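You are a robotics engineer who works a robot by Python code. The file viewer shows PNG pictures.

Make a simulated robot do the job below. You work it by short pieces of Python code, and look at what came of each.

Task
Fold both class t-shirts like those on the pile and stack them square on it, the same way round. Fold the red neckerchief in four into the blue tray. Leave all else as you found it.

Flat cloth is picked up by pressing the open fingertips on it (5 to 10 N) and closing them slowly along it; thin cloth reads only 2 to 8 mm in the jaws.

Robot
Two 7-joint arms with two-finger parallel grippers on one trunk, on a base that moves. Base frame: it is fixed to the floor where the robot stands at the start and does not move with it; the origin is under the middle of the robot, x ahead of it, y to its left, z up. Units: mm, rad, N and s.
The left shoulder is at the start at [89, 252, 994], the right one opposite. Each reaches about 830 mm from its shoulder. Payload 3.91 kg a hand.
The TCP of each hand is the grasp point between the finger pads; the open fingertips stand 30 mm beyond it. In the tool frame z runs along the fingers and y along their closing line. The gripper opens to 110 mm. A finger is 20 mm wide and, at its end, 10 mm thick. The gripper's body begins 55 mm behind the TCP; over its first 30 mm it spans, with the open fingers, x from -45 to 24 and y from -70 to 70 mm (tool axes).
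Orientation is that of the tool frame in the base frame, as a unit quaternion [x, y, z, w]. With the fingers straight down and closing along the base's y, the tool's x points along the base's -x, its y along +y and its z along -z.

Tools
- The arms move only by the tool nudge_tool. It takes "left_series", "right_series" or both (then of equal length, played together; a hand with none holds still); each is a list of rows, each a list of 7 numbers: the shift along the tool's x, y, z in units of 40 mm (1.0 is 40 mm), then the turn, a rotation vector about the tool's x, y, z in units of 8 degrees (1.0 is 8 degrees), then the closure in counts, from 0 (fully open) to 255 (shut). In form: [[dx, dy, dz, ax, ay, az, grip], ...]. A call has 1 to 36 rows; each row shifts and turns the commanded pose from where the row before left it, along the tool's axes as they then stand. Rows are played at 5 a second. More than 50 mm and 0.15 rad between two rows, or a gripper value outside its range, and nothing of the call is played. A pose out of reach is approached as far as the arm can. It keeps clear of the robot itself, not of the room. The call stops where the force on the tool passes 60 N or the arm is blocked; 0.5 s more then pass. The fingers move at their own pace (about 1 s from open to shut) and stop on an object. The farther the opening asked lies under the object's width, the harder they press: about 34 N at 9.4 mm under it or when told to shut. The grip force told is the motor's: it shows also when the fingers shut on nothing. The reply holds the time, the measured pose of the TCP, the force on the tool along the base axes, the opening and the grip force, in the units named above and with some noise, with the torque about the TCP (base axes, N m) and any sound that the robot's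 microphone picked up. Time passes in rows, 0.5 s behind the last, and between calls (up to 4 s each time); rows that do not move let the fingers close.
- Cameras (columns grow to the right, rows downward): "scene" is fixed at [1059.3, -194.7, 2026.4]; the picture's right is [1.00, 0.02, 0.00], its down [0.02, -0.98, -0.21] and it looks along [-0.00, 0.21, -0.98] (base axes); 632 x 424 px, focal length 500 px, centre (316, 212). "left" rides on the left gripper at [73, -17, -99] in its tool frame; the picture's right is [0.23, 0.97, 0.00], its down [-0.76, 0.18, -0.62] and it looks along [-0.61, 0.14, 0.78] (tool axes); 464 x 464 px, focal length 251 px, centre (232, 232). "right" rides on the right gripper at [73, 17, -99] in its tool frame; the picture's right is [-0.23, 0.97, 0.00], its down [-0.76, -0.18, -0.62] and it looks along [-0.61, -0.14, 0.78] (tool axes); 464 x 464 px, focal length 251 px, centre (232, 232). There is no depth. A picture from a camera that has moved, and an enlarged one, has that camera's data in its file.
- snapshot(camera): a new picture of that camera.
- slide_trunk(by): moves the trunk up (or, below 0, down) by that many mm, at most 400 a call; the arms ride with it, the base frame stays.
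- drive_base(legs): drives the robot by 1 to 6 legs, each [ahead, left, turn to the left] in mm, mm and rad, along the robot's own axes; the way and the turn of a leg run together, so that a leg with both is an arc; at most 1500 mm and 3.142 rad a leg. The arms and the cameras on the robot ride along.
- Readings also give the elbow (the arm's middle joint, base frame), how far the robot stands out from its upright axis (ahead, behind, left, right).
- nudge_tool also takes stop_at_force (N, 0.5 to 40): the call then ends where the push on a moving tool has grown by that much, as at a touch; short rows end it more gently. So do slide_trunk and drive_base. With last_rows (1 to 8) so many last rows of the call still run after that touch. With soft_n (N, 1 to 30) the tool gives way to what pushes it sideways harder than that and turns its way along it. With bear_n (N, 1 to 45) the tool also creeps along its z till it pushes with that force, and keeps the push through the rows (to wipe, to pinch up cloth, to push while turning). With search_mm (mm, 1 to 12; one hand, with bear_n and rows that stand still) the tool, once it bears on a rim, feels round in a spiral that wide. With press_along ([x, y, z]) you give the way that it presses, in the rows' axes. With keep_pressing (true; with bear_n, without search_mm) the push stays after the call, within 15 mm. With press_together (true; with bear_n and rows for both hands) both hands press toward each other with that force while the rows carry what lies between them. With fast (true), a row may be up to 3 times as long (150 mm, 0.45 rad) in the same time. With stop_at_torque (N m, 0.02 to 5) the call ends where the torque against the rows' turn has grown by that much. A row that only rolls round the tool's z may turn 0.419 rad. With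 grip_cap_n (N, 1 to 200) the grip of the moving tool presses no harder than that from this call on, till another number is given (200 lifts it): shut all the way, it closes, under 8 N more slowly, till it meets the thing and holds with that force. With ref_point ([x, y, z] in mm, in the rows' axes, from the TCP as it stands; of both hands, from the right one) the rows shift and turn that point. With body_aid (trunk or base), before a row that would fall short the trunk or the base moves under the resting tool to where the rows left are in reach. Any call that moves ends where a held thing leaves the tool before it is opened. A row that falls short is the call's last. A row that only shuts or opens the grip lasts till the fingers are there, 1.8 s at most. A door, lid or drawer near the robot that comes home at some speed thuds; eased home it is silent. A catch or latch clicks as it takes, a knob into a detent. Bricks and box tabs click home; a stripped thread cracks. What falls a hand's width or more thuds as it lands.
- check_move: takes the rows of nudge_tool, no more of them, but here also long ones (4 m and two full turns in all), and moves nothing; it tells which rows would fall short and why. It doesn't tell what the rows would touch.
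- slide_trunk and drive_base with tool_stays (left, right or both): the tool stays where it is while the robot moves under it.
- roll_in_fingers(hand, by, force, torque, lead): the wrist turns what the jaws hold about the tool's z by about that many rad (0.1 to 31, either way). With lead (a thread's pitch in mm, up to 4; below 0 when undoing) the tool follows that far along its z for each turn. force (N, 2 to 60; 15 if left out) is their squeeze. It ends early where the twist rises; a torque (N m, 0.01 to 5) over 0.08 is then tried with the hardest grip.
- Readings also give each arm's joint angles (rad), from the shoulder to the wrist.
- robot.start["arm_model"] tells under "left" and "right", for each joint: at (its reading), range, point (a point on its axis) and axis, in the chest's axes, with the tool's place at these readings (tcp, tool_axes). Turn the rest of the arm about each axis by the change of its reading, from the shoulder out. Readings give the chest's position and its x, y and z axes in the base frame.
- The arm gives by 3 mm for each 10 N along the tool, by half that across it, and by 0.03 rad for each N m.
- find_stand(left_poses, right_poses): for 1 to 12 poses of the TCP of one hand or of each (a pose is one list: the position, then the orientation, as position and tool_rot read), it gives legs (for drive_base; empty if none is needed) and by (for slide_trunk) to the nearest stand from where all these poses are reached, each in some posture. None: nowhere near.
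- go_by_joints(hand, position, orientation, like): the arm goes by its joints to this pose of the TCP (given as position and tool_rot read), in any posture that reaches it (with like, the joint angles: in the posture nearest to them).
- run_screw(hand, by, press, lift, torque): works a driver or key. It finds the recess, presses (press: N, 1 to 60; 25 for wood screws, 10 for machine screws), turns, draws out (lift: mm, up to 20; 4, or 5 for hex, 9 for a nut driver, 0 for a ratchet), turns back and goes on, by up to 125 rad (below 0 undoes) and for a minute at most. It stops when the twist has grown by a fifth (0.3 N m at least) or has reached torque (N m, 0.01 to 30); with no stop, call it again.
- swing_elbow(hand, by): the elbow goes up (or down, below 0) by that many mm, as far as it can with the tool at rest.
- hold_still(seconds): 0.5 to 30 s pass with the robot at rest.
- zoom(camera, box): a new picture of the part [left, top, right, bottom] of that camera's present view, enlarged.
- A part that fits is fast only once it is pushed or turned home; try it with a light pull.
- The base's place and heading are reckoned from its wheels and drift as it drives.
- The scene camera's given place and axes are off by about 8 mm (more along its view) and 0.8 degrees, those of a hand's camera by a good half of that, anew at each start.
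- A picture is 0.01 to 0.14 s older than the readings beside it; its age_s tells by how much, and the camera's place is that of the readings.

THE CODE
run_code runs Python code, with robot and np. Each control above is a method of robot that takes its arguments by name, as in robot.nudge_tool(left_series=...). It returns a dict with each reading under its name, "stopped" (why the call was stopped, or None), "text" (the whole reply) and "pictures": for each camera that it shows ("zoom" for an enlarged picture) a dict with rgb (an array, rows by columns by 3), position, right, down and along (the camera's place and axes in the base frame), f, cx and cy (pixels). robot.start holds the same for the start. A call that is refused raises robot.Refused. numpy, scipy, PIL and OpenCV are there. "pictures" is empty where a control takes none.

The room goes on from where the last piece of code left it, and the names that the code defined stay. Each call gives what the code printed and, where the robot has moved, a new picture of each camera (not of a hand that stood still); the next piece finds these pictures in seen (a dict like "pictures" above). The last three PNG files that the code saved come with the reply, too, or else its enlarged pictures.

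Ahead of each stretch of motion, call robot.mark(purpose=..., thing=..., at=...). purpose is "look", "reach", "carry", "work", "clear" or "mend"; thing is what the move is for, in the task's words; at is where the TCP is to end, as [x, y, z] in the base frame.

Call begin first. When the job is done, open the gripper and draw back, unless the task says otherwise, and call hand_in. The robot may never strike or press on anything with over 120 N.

Request:
begin()

```text
The code runs in /workdir/runs/start0.
time: 0.0
left_position: [524.0, 303.7, 980.7]
left_tool_rot: [0.002, 1.0, -0.002, 0.002]
left_ft_force: [0.0, 0.0, 0.0]
left_torque: [0.0, 0.0, 0.0]
left_finger_gap: 110.0
left_grasp_force: 0.0
left_joint angles: [2.707, 0.906, -1.738, 1.682, 1.906, -1.765, 0.78]
left_elbow: [290.9, 496.0, 1101.0]
right_position: [350.5, -95.1, 1020.8]
right_tool_rot: [-0.004, 1.0, -0.002, 0.0]
right_ft_force: [0.0, 0.0, 0.0]
right_torque: [0.0, 0.0, 0.0]
right_finger_gap: 110.0
right_grasp_force: 0.0
right_joint angles: [2.669, 0.525, -1.326, 2.087, -0.972, 1.763, -1.48]
right_elbow: [356.1, -393.9, 1137.1]
trunk travel left (down, up): [-253.0, 261.0]
robot x, y, heading: [-1.9, 0.3, 0.004]
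stands out: [580.0, 320.0, 570.0, 460.0]
chest position: [72.8, 0.1, 1005.8]
chest axes: [[0.8084, 0.0, -0.5886], [0.0, 1.0, 0.0], [0.5886, 0.0, 0.8084]]
at 0 s; pictures: scene, right, left
```

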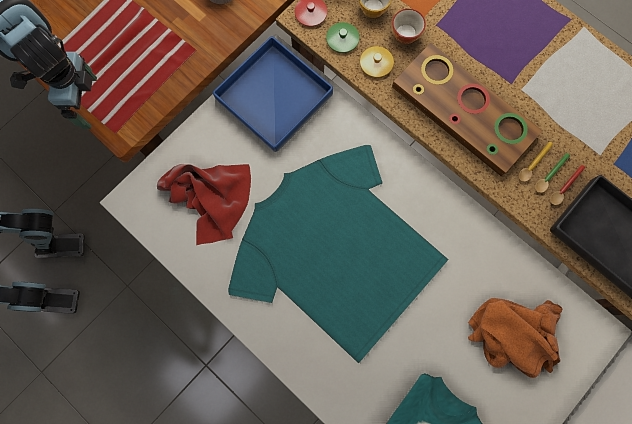

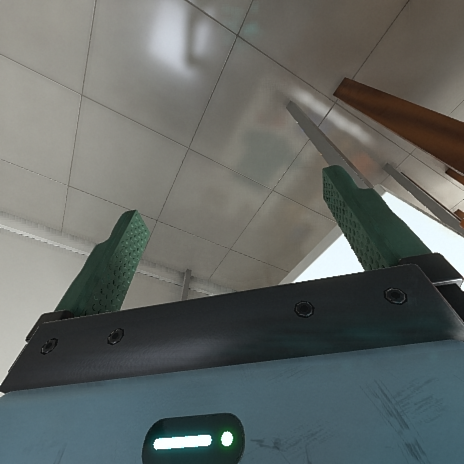

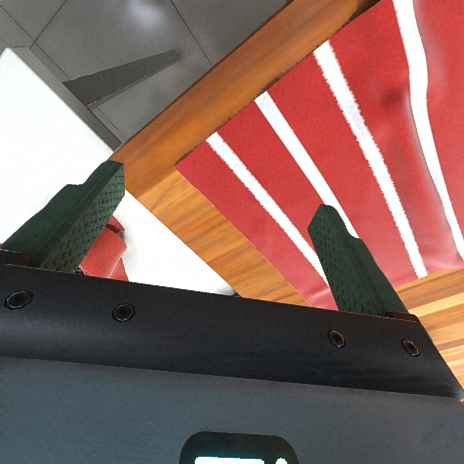

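```python
from PIL import Image
import cv2, json
print(robot.start.keys())
for k,v in robot.start.items():
    if k not in('pictures','text'): print(k,v)
s=robot.start['pictures']['scene']
print({k:v for k,v in s.items() if k!='rgb'})
Image.fromarray(s['rgb']).resize((1264,848),Image.LANCZOS).save('s0.png')
z=robot.zoom(camera='scene',box=[370,330,510,424])
print(z['text'])
z=z['pictures']['zoom']
print({k:v for k,v in z.items() if k!='rgb'}, z['rgb'].shape)
Image.fromarray(z['rgb']).save('z1.png')
z=robot.zoom(camera='scene',box=[440,270,590,400])['pictures']['zoom']
Image.fromarray(z['rgb']).save('z2.png')
```

```text
dict_keys(['stopped', 'text', 'time', 'left_position', 'left_tool_rot', 'left_ft_force', 'left_torque', 'left_finger_gap', 'left_grasp_force', 'left_joint angles', 'left_elbow', 'right_position', 'right_tool_rot', 'right_ft_force', 'right_torque', 'right_finger_gap', 'right_grasp_force', 'right_joint angles', 'right_elbow', 'trunk travel left (down, up)', 'robot x, y, heading', 'stands out', 'chest position', 'chest axes', 'pictures', 'arm_model'])
stopped None
time 0.0
left_position [524.0, 303.7, 980.7]
left_tool_rot [0.002, 1.0, -0.002, 0.002]
left_ft_force [0.0, 0.0, 0.0]
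left_torque [0.0, 0.0, 0.0]
left_finger_gap 110.0
left_grasp_force 0.0
left_joint angles [2.707, 0.906, -1.738, 1.682, 1.906, -1.765, 0.78]
left_elbow [290.9, 496.0, 1101.0]
right_position [350.5, -95.1, 1020.8]
right_tool_rot [-0.004, 1.0, -0.002, 0.0]
right_ft_force [0.0, 0.0, 0.0]
right_torque [0.0, 0.0, 0.0]
right_finger_gap 110.0
right_grasp_force 0.0
right_joint angles [2.669, 0.525, -1.326, 2.087, -0.972, 1.763, -1.48]
right_elbow [356.1, -393.9, 1137.1]
trunk travel left (down, up) [-253.0, 261.0]
robot x, y, heading [-1.9, 0.3, 0.004]
stands out [580.0, 320.0, 570.0, 460.0]
chest position [72.8, 0.1, 1005.8]
chest axes [[0.8084, 0.0, -0.5886], [0.0, 1.0, 0.0], [0.5886, 0.0, 0.8084]]
arm_model {'left': {'at': [2.70631, 0.9053, -1.73748, 1.68162, 1.9066, -1.76383, 0.77929], 'range': [[-1.15192, 2.96706], [-0.40143, 2.56563], [-2.56563, 2.56563], [0.03491, 2.51327], [-2.86234, 2.86234], [-2.00713, 2.00713], [-3.00197, 3.00197]], 'point': [[20.0, 182.0, 0.0], [20.0, 252.0, 0.0], [46.0, 330.5, 55.9], [121.0, 495.5, 205.3], [174.1, 448.9, 279.9], [267.3, 304.3, 398.5], [299.8, 304.1, 354.1]], 'axis': [[0.0, -1.0, 0.0], [-0.9068, 0.0, 0.4217], [-0.2604, -0.7866, -0.5599], [0.8392, 0.1025, -0.5342], [-0.4458, 0.6922, -0.5675], [-0.5707, -0.7082, -0.4155], [-0.5913, 0.0033, 0.8065]], 'slides': [False, False, False, False, False, False, False], 'tcp': [379.6, 303.6, 245.3], 'tool_axes': [[-0.8064, 0.0045, -0.5913], [0.0056, 1.0, -0.0001], [0.5913, -0.0033, -0.8065]]}, 'right': {'at': [2.66878, 0.52604, -1.32697, 2.08724, -0.97145, 1.76208, -1.47986], 'range': [[-1.15192, 2.96706], [-0.40143, 2.56563], [-2.56563, 2.56563], [0.03491, 2.51327], [-2.86234, 2.86234], [-2.00713, 2.00713], [-3.00197, 3.00197]], 'point': [[20.0, -182.0, 0.0], [20.0, -252.0, 0.0], [59.3, -302.1, 76.9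], [151.3, -393.9, 272.5], [143.1, -298.5, 309.8], [103.8, -94.2, 329.2], [136.2, -94.5, 284.7]], 'axis': [[0.0, -1.0, 0.0], [0.8903, 0.0, -0.4554], [0.3938, -0.5021, 0.7699], [-0.9192, -0.2088, 0.334], [-0.1884, 0.9777, 0.0927], [-0.8041, -0.0994, -0.5861], [0.5894, -0.0043, -0.8079]], 'slides': [False, False, False, False, False, False, False], 'tcp': [215.8, -95.0, 175.7], 'tool_axes': [[-0.8079, -0.0086, -0.5893], [-0.0045, 1.0, -0.0085], [0.5894, -0.0043, -0.8079]]}}
{'position': array([1059.3, -194.7, 2026.4]), 'right': array([0.9998, 0.0207, 0.    ]), 'down': array([ 0.0202, -0.977 , -0.2125]), 'along': array([-0.0044,  0.2125, -0.9772]), 'f': 500.3, 'cx': 316.0, 'cy': 212.0, 'age_s': 0.117}
4.51 times; it has an f, cx and cy of its own
{'position': array([1059.3, -194.7, 2026.4]), 'right': array([0.9998, 0.0207, 0.    ]), 'down': array([ 0.0202, -0.977 , -0.2125]), 'along': array([-0.0044,  0.2125, -0.9772]), 'f': 2256.8, 'cx': -243.3, 'cy': -532.3, 'age_s': 0.117} (424, 632, 3)
at 0 s; pictures: s0.png, z1.png, z2.png
```

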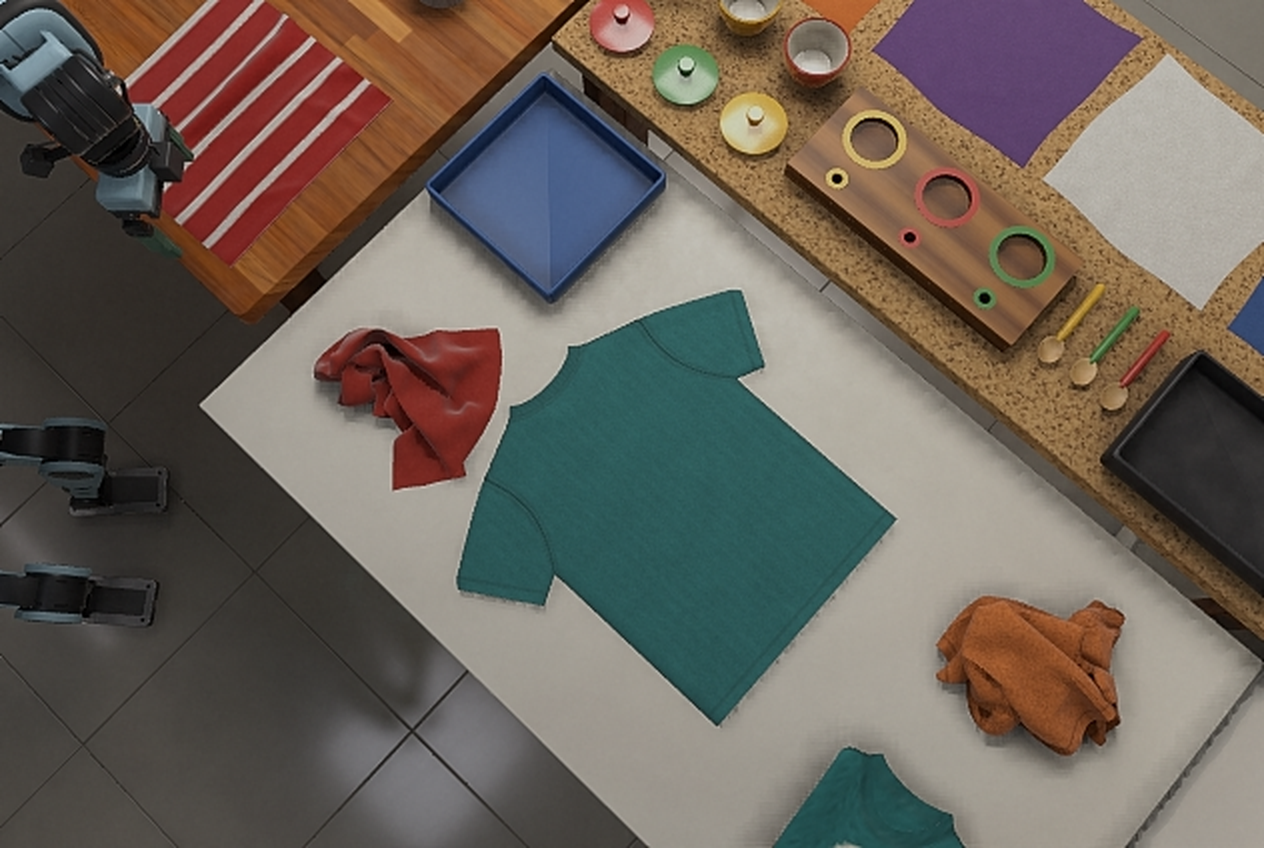

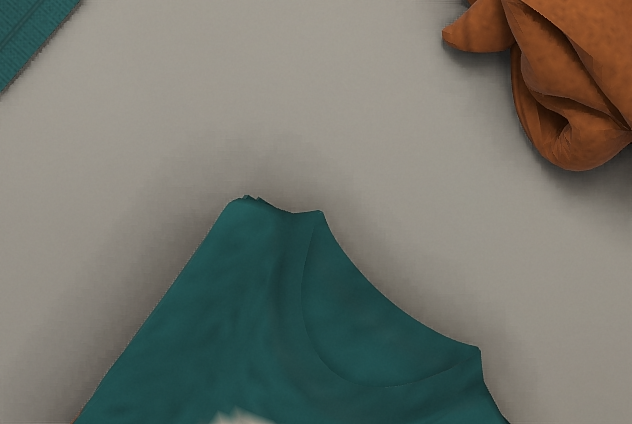

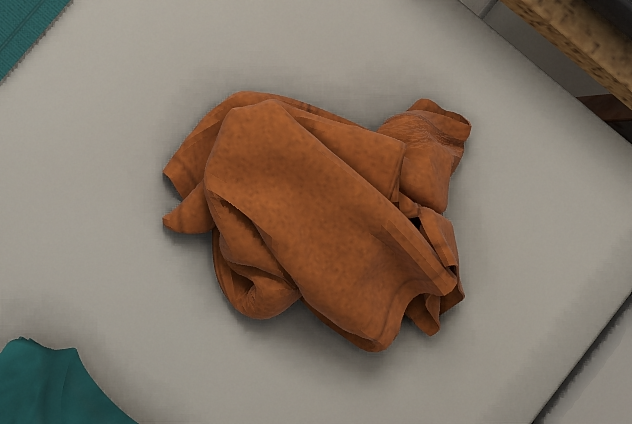

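```python
from scipy.spatial.transform import Rotation as Rot
def ray(c,u,v):
    d=np.array(c['along'])+np.array(c['right'])*(u-c['cx'])/c['f']+np.array(c['down'])*(v-c['cy'])/c['f']
    return np.array(c['position'],float), d/np.linalg.norm(d)
def onz(c,u,v,z):
    p,d=ray(c,u,v); return p+d*(z-p[2])/d[2]
def proj(c,P):
    q=np.array(P,float)-c['position']; w=q@c['along']
    return np.array([c['cx']+c['f']*(q@c['right'])/w, c['cy']+c['f']*(q@c['down'])/w])
def tri(obs):
    A=np.zeros((3,3));b=np.zeros(3);rs=[]
    for c,u,v in obs:
        p,d=ray(c,u,v);M=np.eye(3)-np.outer(d,d);A+=M;b+=M@p;rs.append((p,M))
    X=np.linalg.solve(A,b)
    return X,[round(float(np.linalg.norm(M@(X-p))),1) for p,M in rs]
P0=robot.start['pictures']
S=P0['scene']
print(tri([(S,100.5,202.5),(P0['left'],6,47)]))
print(tri([(S,116.5,131.5),(P0['left'],175,166)]))
for n in('left','right'): print({k:v for k,v in P0[n].items() if k!='rgb'})
Image.fromarray(P0['left']['rgb']).resize((928,928),Image.LANCZOS).save('l.png')
Image.fromarray(P0['right']['rgb']).resize((928,928),Image.LANCZOS).save('r.png')
z=robot.zoom(camera='scene',box=[140,145,290,255])['pictures']['zoom']
Image.fromarray(z['rgb']).save('z2.png')
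```

```text
(array([507.54207273,  86.05969018, 794.76975486]), [0.7, 0.7])
(array([556.72774392, 254.37513531, 858.45160846]), [1.6, 1.6])
{'position': array([ 449.4,  286.8, 1080.2]), 'right': array([-0.2221,  0.975 , -0.0047]), 'down': array([0.7606, 0.1762, 0.6247]), 'along': array([ 0.61  ,  0.1352, -0.7808]), 'f': 251.1, 'cx': 232.0, 'cy': 232.0, 'age_s': 0.128}
{'position': array([ 278.1,  -78.4, 1119.5]), 'right': array([ 0.2199,  0.9756, -0.0047]), 'down': array([ 0.7627, -0.1688,  0.6243]), 'along': array([ 0.6083, -0.1409, -0.7811]), 'f': 251.1, 'cx': 232.0, 'cy': 232.0, 'age_s': 0.117}
at 0 s; pictures: l.png, r.png, z2.png
```

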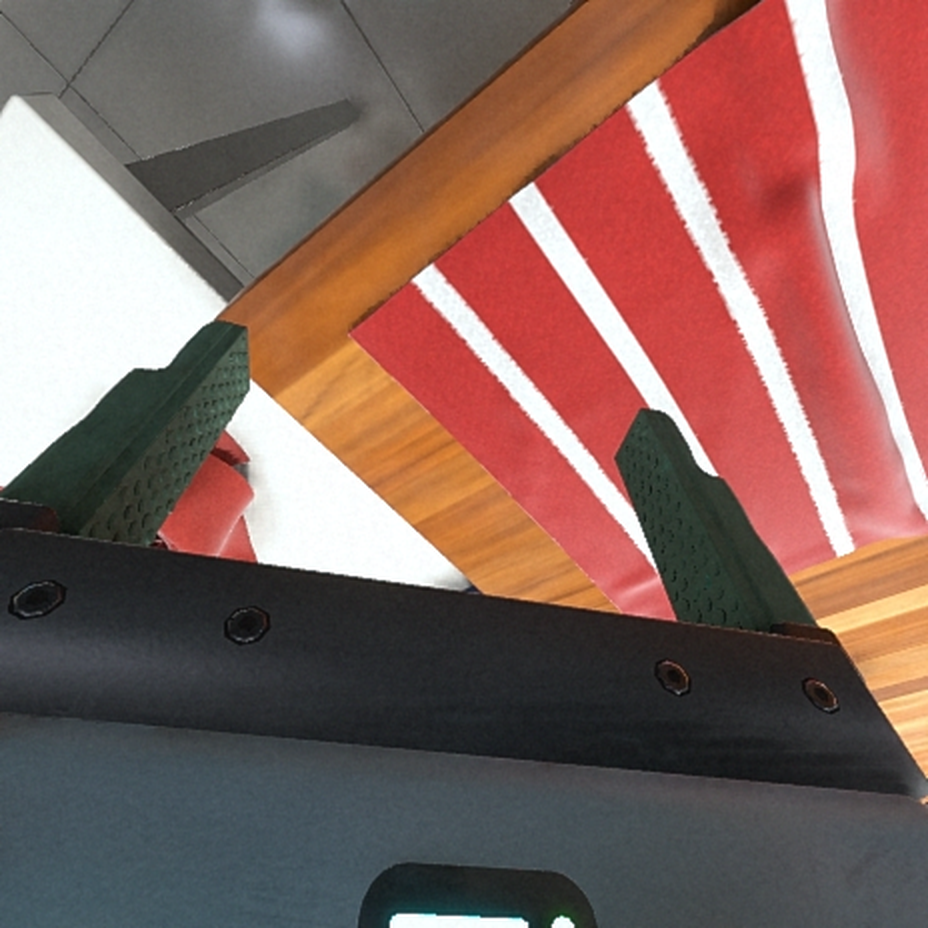

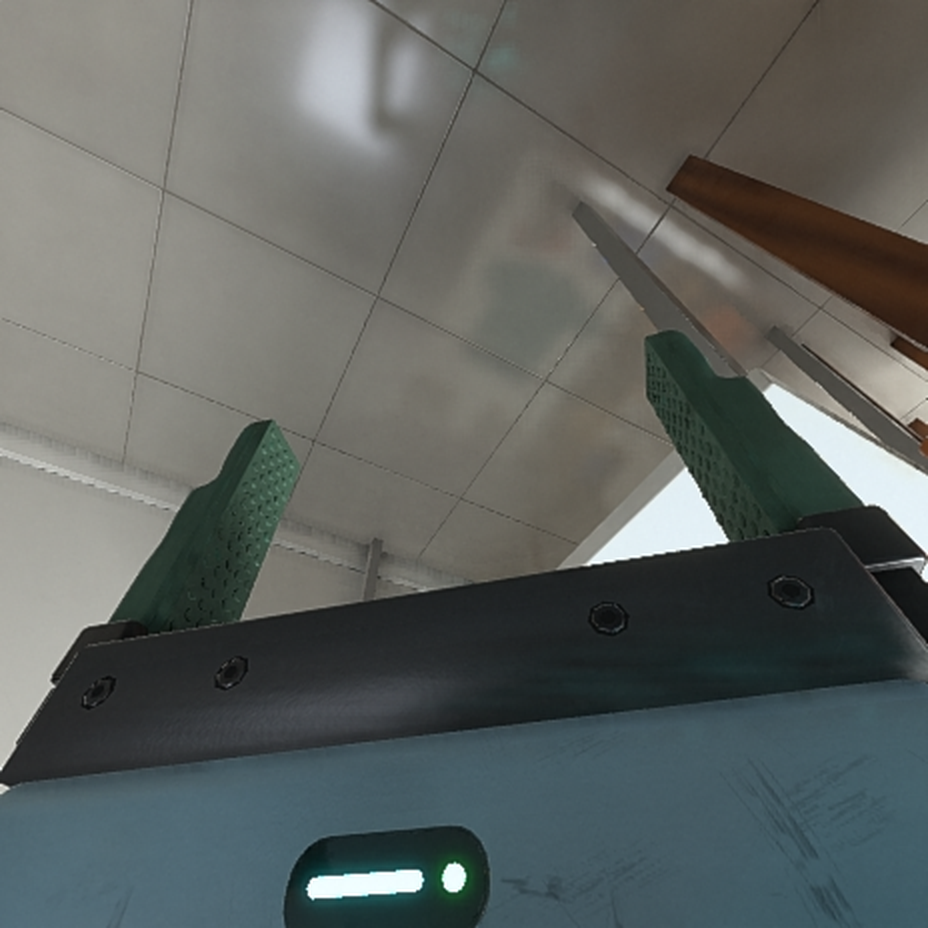

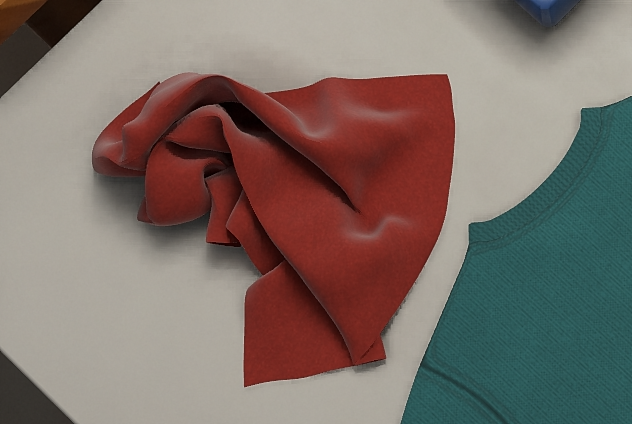

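```python
ZT=795
A=onz(S,100.5,202.5,ZT);B=onz(S,325,424,ZT);C=onz(S,631,331,ZT);D=onz(S,563,423,ZT);E=onz(S,213,97,ZT)
print(A,B,C,D,E)
e=(B-A);print(np.degrees(np.arctan2(e[1],e[0])), np.degrees(np.arctan2(*(E-A)[1::-1])),np.degrees(np.arctan2(*(C-D)[1::-1])))
ang=np.arctan2(e[1],e[0])
# table frame: u along front edge (to robot's right when facing table), v into the table
U=np.array([np.cos(ang),np.sin(ang),0]);V=np.array([-np.sin(ang),np.cos(ang),0]);O=np.array([A[0],A[1],0])
def T2B(u,v,z=None): return O+U*u+V*v+np.array([0,0,ZT if z is None else z])
def B2T(p): p=np.array(p,float); return np.array([(p-O)@U,(p-O)@V,p[2]])
def rect(c,u0,u1,v0,v1,z=None,sc=1.0,grid=50,name=None):
    z=ZT if z is None else z
    us=np.arange(u0,u1,1/sc);vs=np.arange(v1,v0,-1/sc)
    uu,vv=np.meshgrid(us,vs)
    P=O+uu[...,None]*U+vv[...,None]*V+np.array([0,0,z])
    q=P-c['position'];w=q@c['along']
    mx=(c['cx']+c['f']*(q@c['right'])/w);my=(c['cy']+c['f']*(q@c['down'])/w)
    mx[w<=0]=-100
    im=cv2.remap(np.ascontiguousarray(c['rgb']),(mx-0.5).astype('f4'),(my-0.5).astype('f4'),cv2.INTER_CUBIC)
    raw=im.copy()
    if grid:
        ov=im.copy()
        for g in range(int(np.ceil(u0/grid))*grid,int(u1),grid):
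            x=int(round((g-u0)*sc));cv2.line(ov,(x,0),(x,im.shape[0]),(255,255,0),1)
        for g in range(int(np.ceil(v0/grid))*grid,int(v1),grid):
            y=int(round((v1-g)*sc));cv2.line(ov,(0,y),(im.shape[1],y),(255,255,0),1)
        im=cv2.addWeighted(ov,0.3,im,0.7,0)
        for g in range(int(np.ceil(u0/grid))*grid,int(u1),grid):
            x=int(round((g-u0)*sc));cv2.putText(im,str(g),(x+2,12),0,0.4,(255,255,255),1)
        for g in range(int(np.ceil(v0/grid))*grid,int(v1),grid):
            y=int(round((v1-g)*sc));cv2.putText(im,str(g),(2,y-2),0,0.4,(255,255,255),1)
    if name: Image.fromarray(im).save(name)
    return raw
rect(S,-300,1600,-400,1100,sc=0.7,grid=100,name='top.png')
print(B2T(C),B2T(D),B2T(E),B2T([0,0,0]), np.degrees(ang))
```

```text
[508.31471045  86.38049499 795.        ] [1084.85145644 -426.76277618  795.        ] [1814.02063782 -202.91143827  795.        ] [1633.80837932 -413.23464253  795.        ] [774.27800068 379.39835593 795.        ]
-41.67050039564367 47.770941405444006 49.40887902226261
[1167.67152127  651.99770693  795.        ] [1172.88897177  375.07698438  795.        ] [  3.85770636 395.70324321 795.        ] [-322.27150746 -402.47547783    0.        ] -41.67050039564367
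at 0 s; pictures: top.png
```

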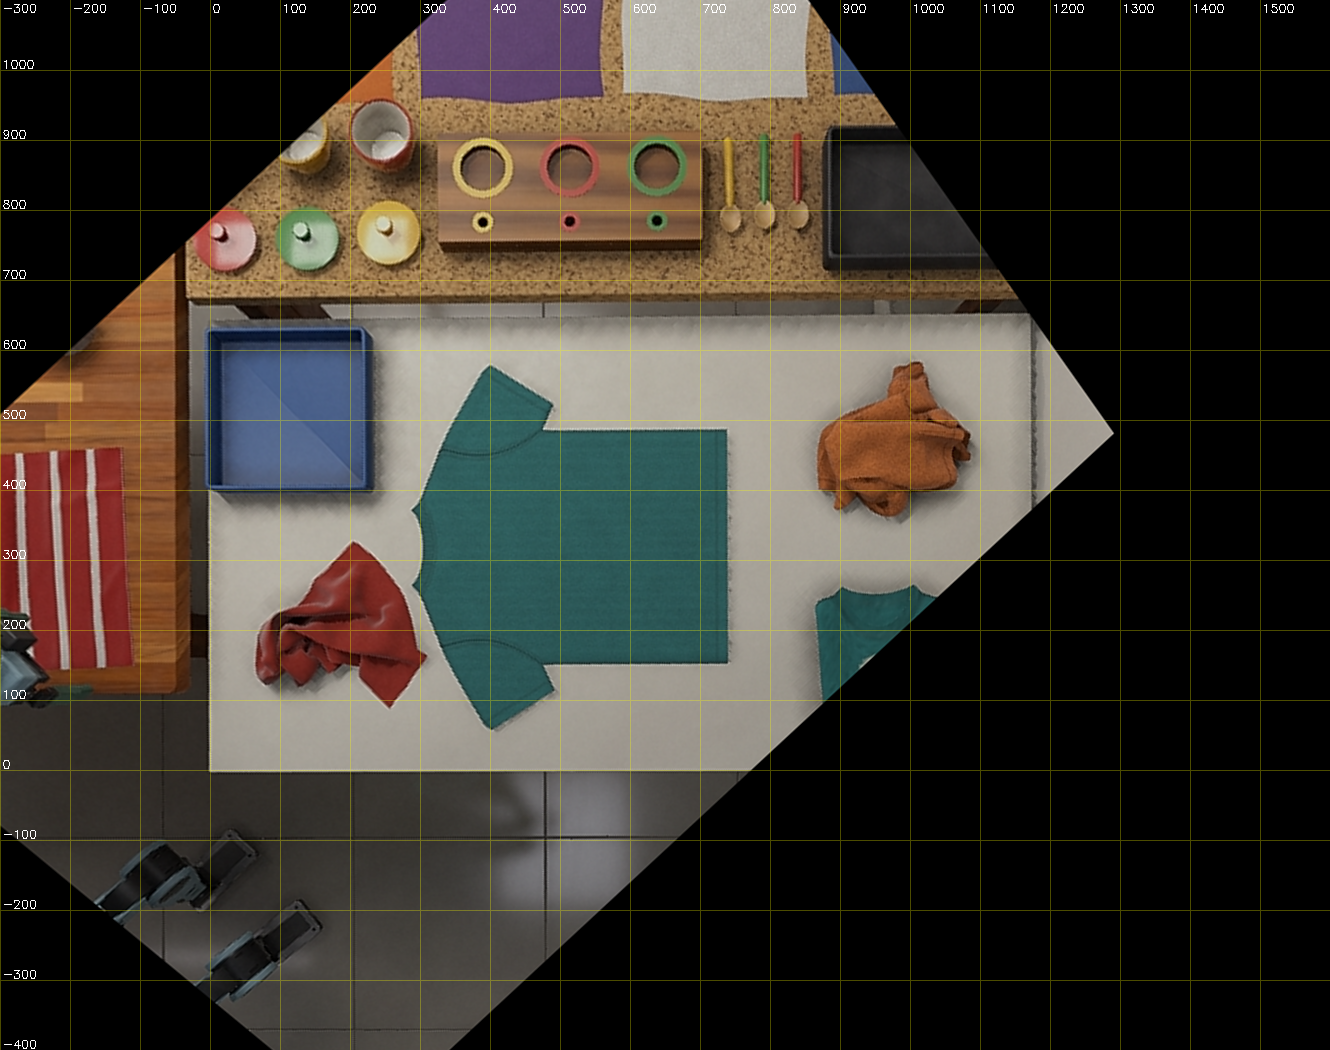

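```python
rect(P0['right'],-1000,2500,-2000,1000,z=0,sc=0.3,grid=250,name='floor.png')
def qdown(yaw):
    # yaw: base-frame angle of the tool's -x (the way the hand camera looks)
    return (Rot.from_euler('z',yaw)*Rot.from_quat([0,1,0,0]))
HV=ang+np.pi/2
def pose(u,v,z,yawT=90): return list(T2B(u,v,z))+list(qdown(ang+np.radians(yawT)).as_quat())
for vv in (300,400,480,560):
    r=robot.find_stand(left_poses=[pose(380,vv,825)],right_poses=[pose(720,vv,825)])
    print(vv,r['text'])
```

```text
300 legs: [[600.0, -225.0, 0.0], [0.0, 0.0, 0.524]]
by: 0.0
400 legs: [[750.0, -150.0, 0.0], [0.0, 0.0, 0.524]]
by: 200.0
480 legs: [[750.0, -150.0, 0.0], [0.0, 0.0, 0.524]]
by: 200.0
560 legs: None
by: None
at 0 s; pictures: scene, floor.png
```

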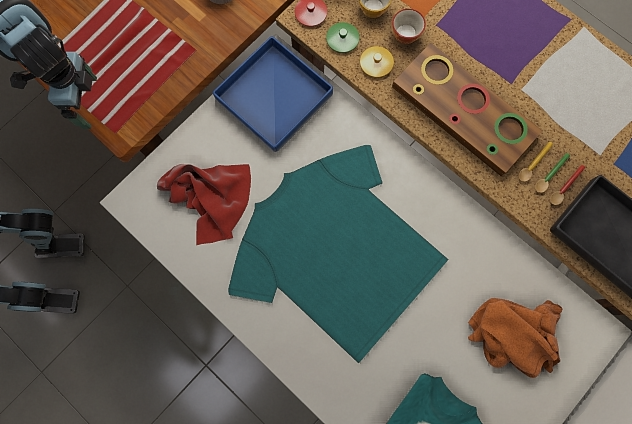

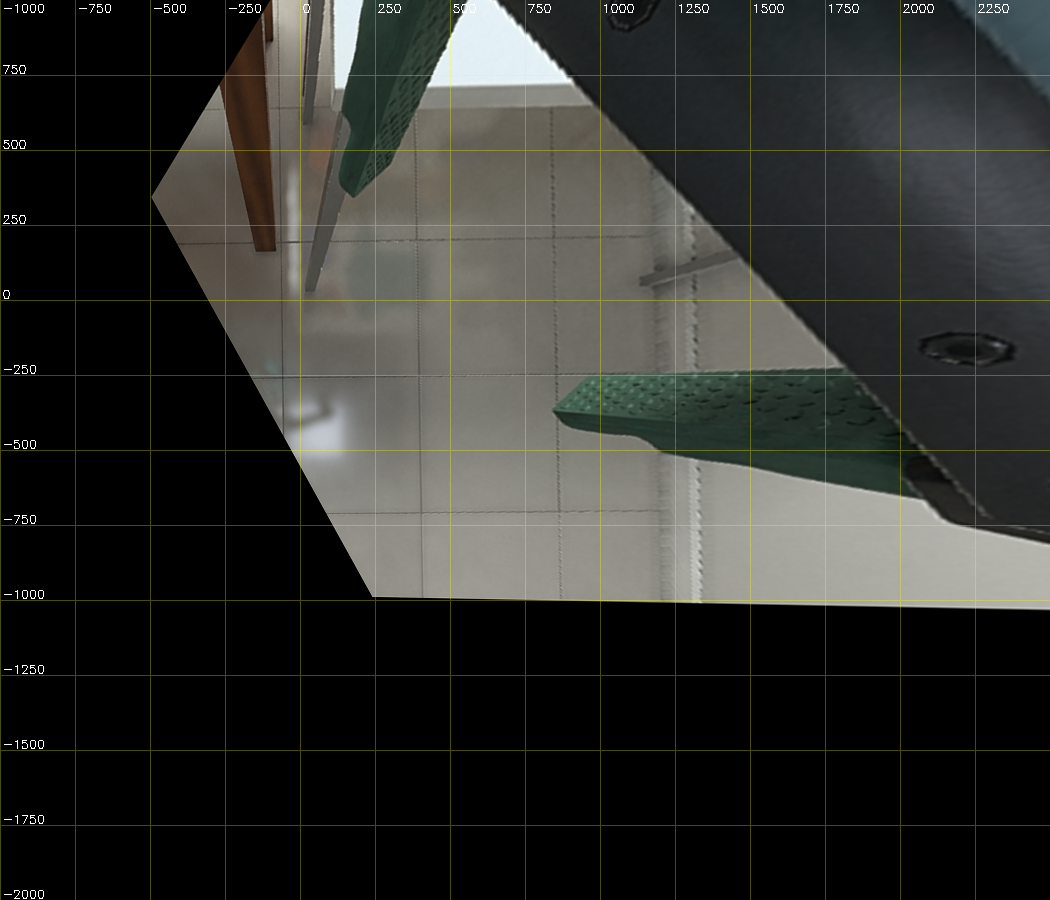

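```python
z=robot.zoom(camera='scene',box=[0,190,200,330])['pictures']['zoom']
Image.fromarray(z['rgb']).save('z1.png')
z=robot.zoom(camera='scene',box=[0,0,200,140])['pictures']['zoom']
Image.fromarray(z['rgb']).save('z2.png')
z=robot.zoom(camera='scene',box=[460,280,570,385])['pictures']['zoom']
Image.fromarray(z['rgb']).resize((z['rgb'].shape[1]*2,z['rgb'].shape[0]*2),Image.LANCZOS).save('z3.png')
print(onz(S,83,245,20),onz(S,78,300,20))
print([m for m in dir(robot) if not m.startswith('_')])
```

```text
[110.57728534  85.4792941   20.        ] [ 117.0535616  -133.78323871   20.        ]
['Refused', 'start']
at 0 s; pictures: z1.png, z2.png, z3.png
```

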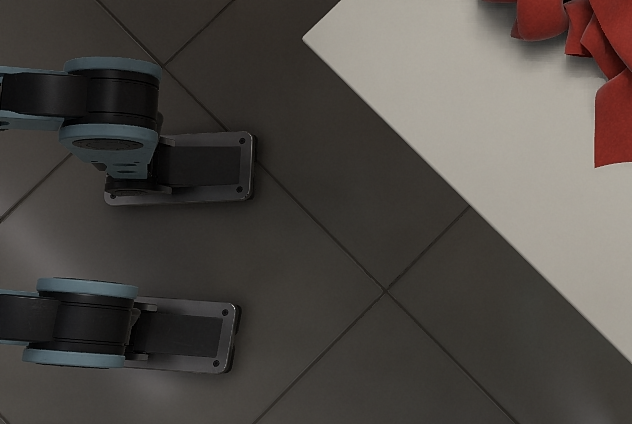

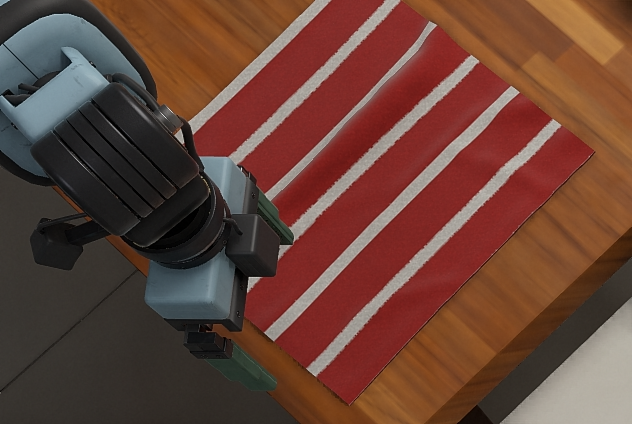

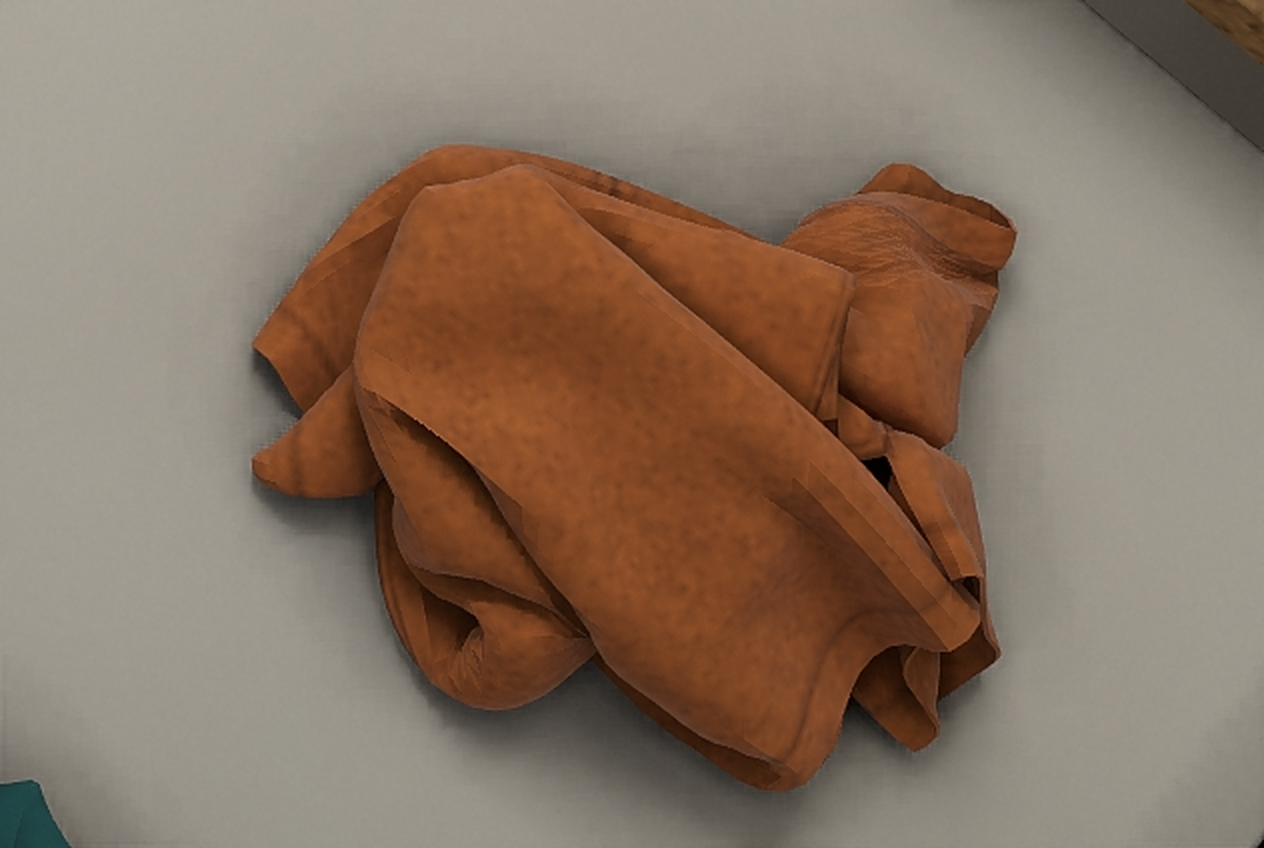

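```python
last=robot.start
def show(r):
    print('stopped:',r['stopped'],'t',r['time'],'base',r.get('robot x, y, heading'),'chest',r.get('chest position'))
    for h in('left','right'):
        if h+'_position' in r:
            print(' ',h,'T',np.round(B2T(r[h+'_position']),1),'F',r[h+'_ft_force'],'gap',r[h+'_finger_gap'],'grip',r[h+'_grasp_force'],'elbow',np.round(B2T(r[h+'_elbow'])))
def leg_to(u,v,headT=90,cur=None):
    x,y,th=(cur or last)['robot x, y, heading']
    P=T2B(u,v)[:2];d=P-np.array([x,y]);d=np.array([[np.cos(th),np.sin(th)],[-np.sin(th),np.cos(th)]])@d
    t=ang+np.radians(headT)-th
    M=np.eye(2) if abs(t)<1e-4 else np.array([[np.sin(t),-(1-np.cos(t))],[1-np.cos(t),np.sin(t)]])/t
    w=np.linalg.solve(M,d);return [float(w[0]),float(w[1]),float(t)]
lg=leg_to(565,-190);print(lg)
robot.mark(purpose='reach',thing='teal class t-shirt',at=[float(x) for x in T2B(261,334,980)])
last=robot.drive_base(legs=[lg]);print(last['text']);show(last)
```

```text
[573.9404193796577, -746.4371824132153, 0.8395088939373148]
time: 7.2
left_position: [913.9, 159.3, 980.7]
left_tool_rot: [-0.402, 0.916, -0.001, 0.002]
left_ft_force: [-0.3, -0.2, -0.1]
left_torque: [0.03, -0.05, 0.0]
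left_finger_gap: 110.0
left_grasp_force: 0.0
left_joint angles: [2.707, 0.906, -1.738, 1.682, 1.906, -1.765, 0.78]
left_elbow: [615.0, 117.1, 1101.1]
right_position: [1091.7, -237.3, 1020.9]
right_tool_rot: [-0.408, 0.913, -0.002, 0.001]
right_ft_force: [0.1, -0.7, 0.5]
right_torque: [0.09, 0.01, 0.0]
right_finger_gap: 110.0
right_grasp_force: 0.0
right_joint angles: [2.669, 0.525, -1.326, 2.087, -0.972, 1.763, -1.48]
right_elbow: [1316.0, -434.8, 1136.9]
trunk travel left (down, up): [-253.0, 261.0]
robot x, y, heading: [789.4, -432.0, 0.832]
stands out: [580.0, 320.0, 570.0, 460.0]
chest position: [834.3, -378.7, 1006.0]
chest axes: [[0.5443, 0.5977, -0.5886], [-0.7392, 0.6735, 0.0002], [0.3965, 0.435, 0.8084]]
cut short: leg 1
stopped: None t 7.2 base [789.4, -432.0, 0.832] chest [834.3, -378.7, 1006.0]
  left T [254.5 324.1 980.7] F [-0.3, -0.2, -0.1] gap 110.0 grip 0.0 elbow [  59.   94. 1101.]
  right T [ 651.   146.1 1020.9] F [0.1, -0.7, 0.5] gap 110.0 grip 0.0 elbow [ 950.  148. 1137.]
at 7 s; pictures: scene, right, left
```

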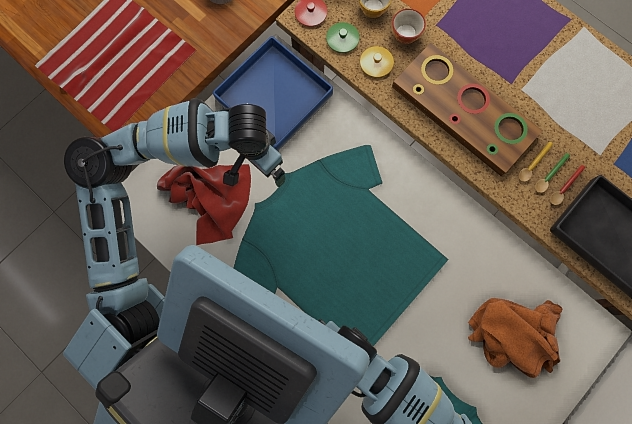

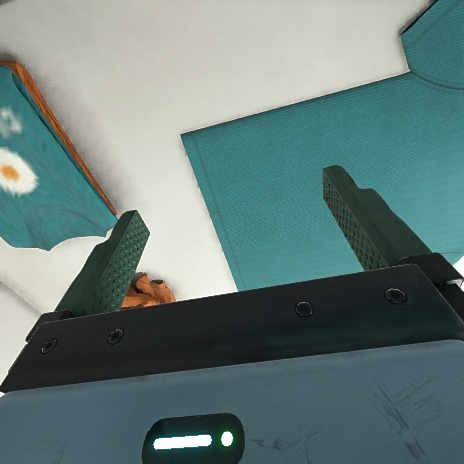

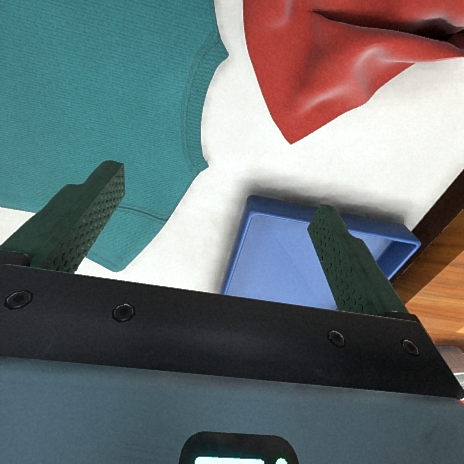

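```python
P1=dict(seen)
rect(P1['right'],300,1200,-50,650,sc=1.3,name='r.png')
rect(P1['left'],-50,850,-50,650,sc=1.3,name='l.png')
z=robot.zoom(camera='right',box=[0,40,180,290])['pictures']['zoom'];ZP=z
Image.fromarray(z['rgb']).resize((z['rgb'].shape[1]*2,z['rgb'].shape[0]*2),Image.LANCZOS).save('z3.png')
```

```text
at 7 s; pictures: r.png, l.png, z3.png
```

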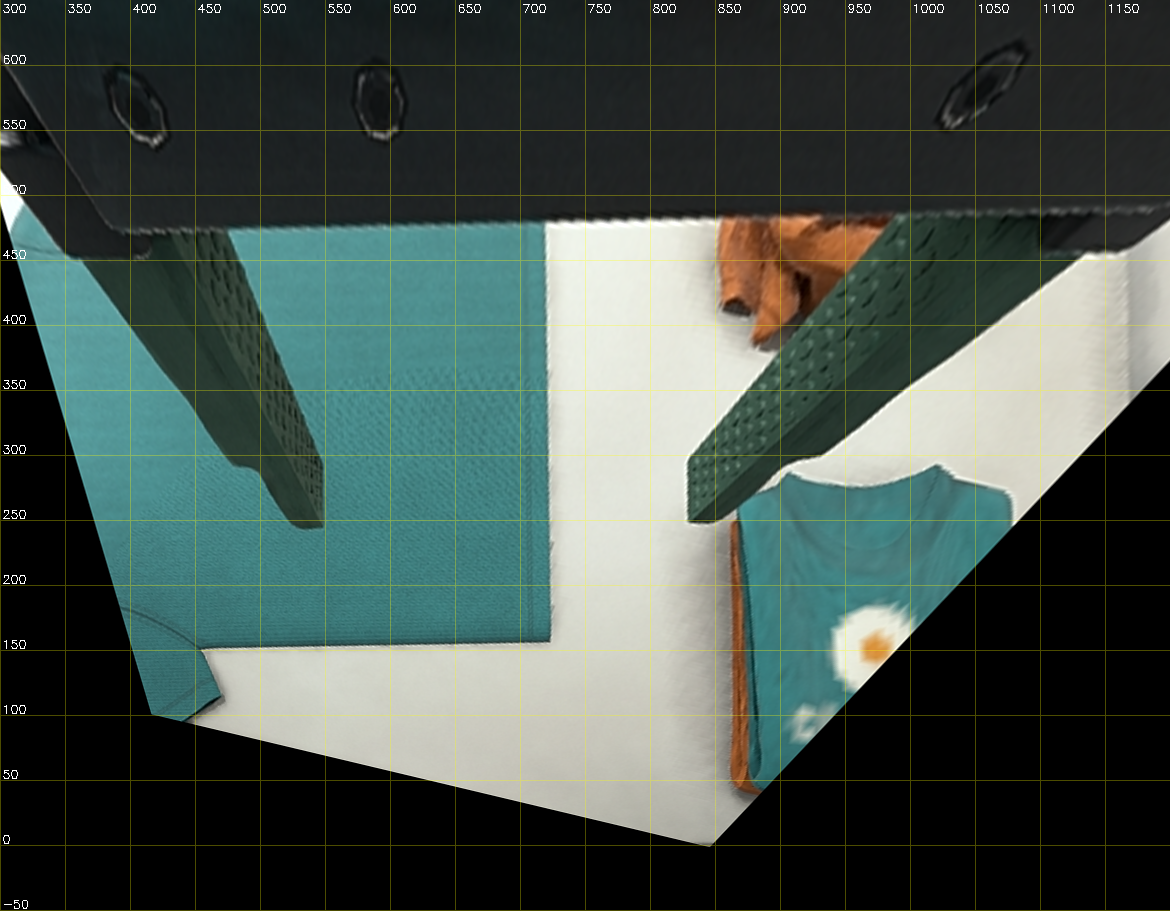

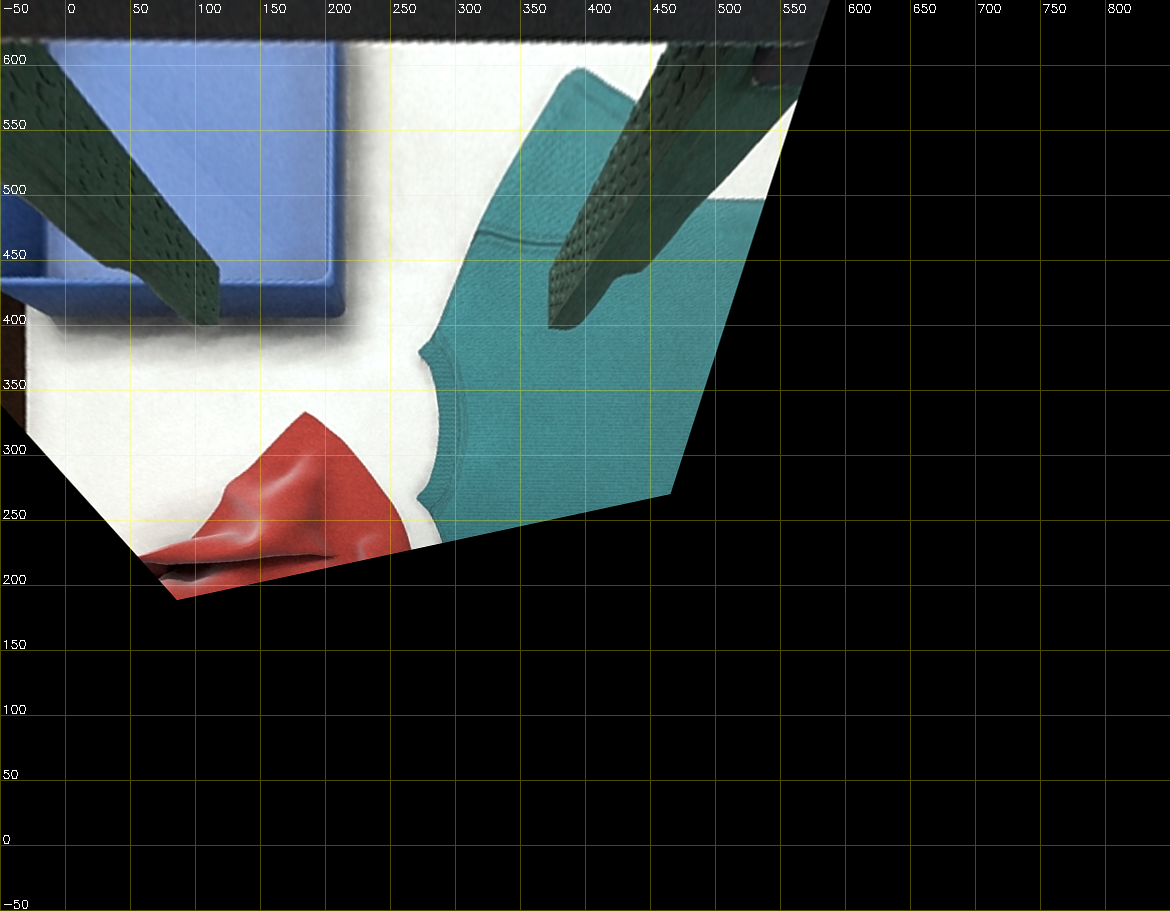

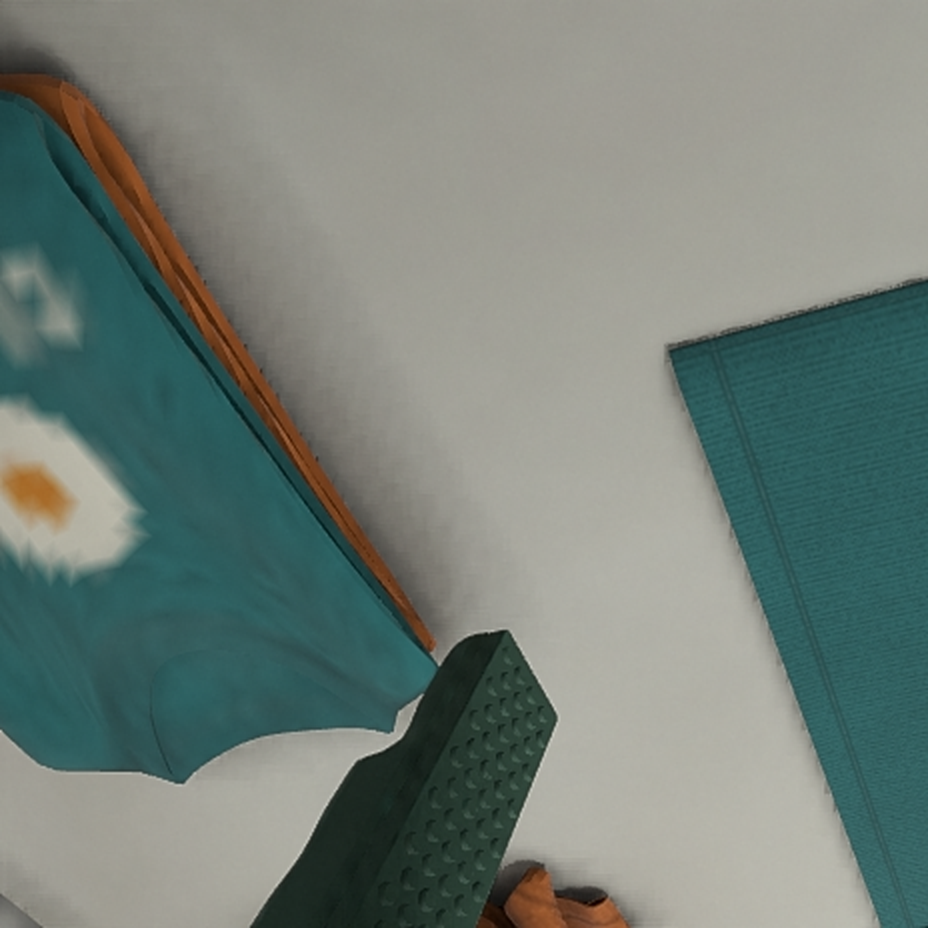

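```python
rect(S,250,780,30,610,sc=2,name='a.png')
print(ZT)
zz=robot.zoom(camera='scene',box=[270,130,460,290])['pictures']['zoom']
rect(zz,250,780,300,610,sc=2,name='b.png')
```

```text
795
at 7 s; pictures: a.png, b.png
```

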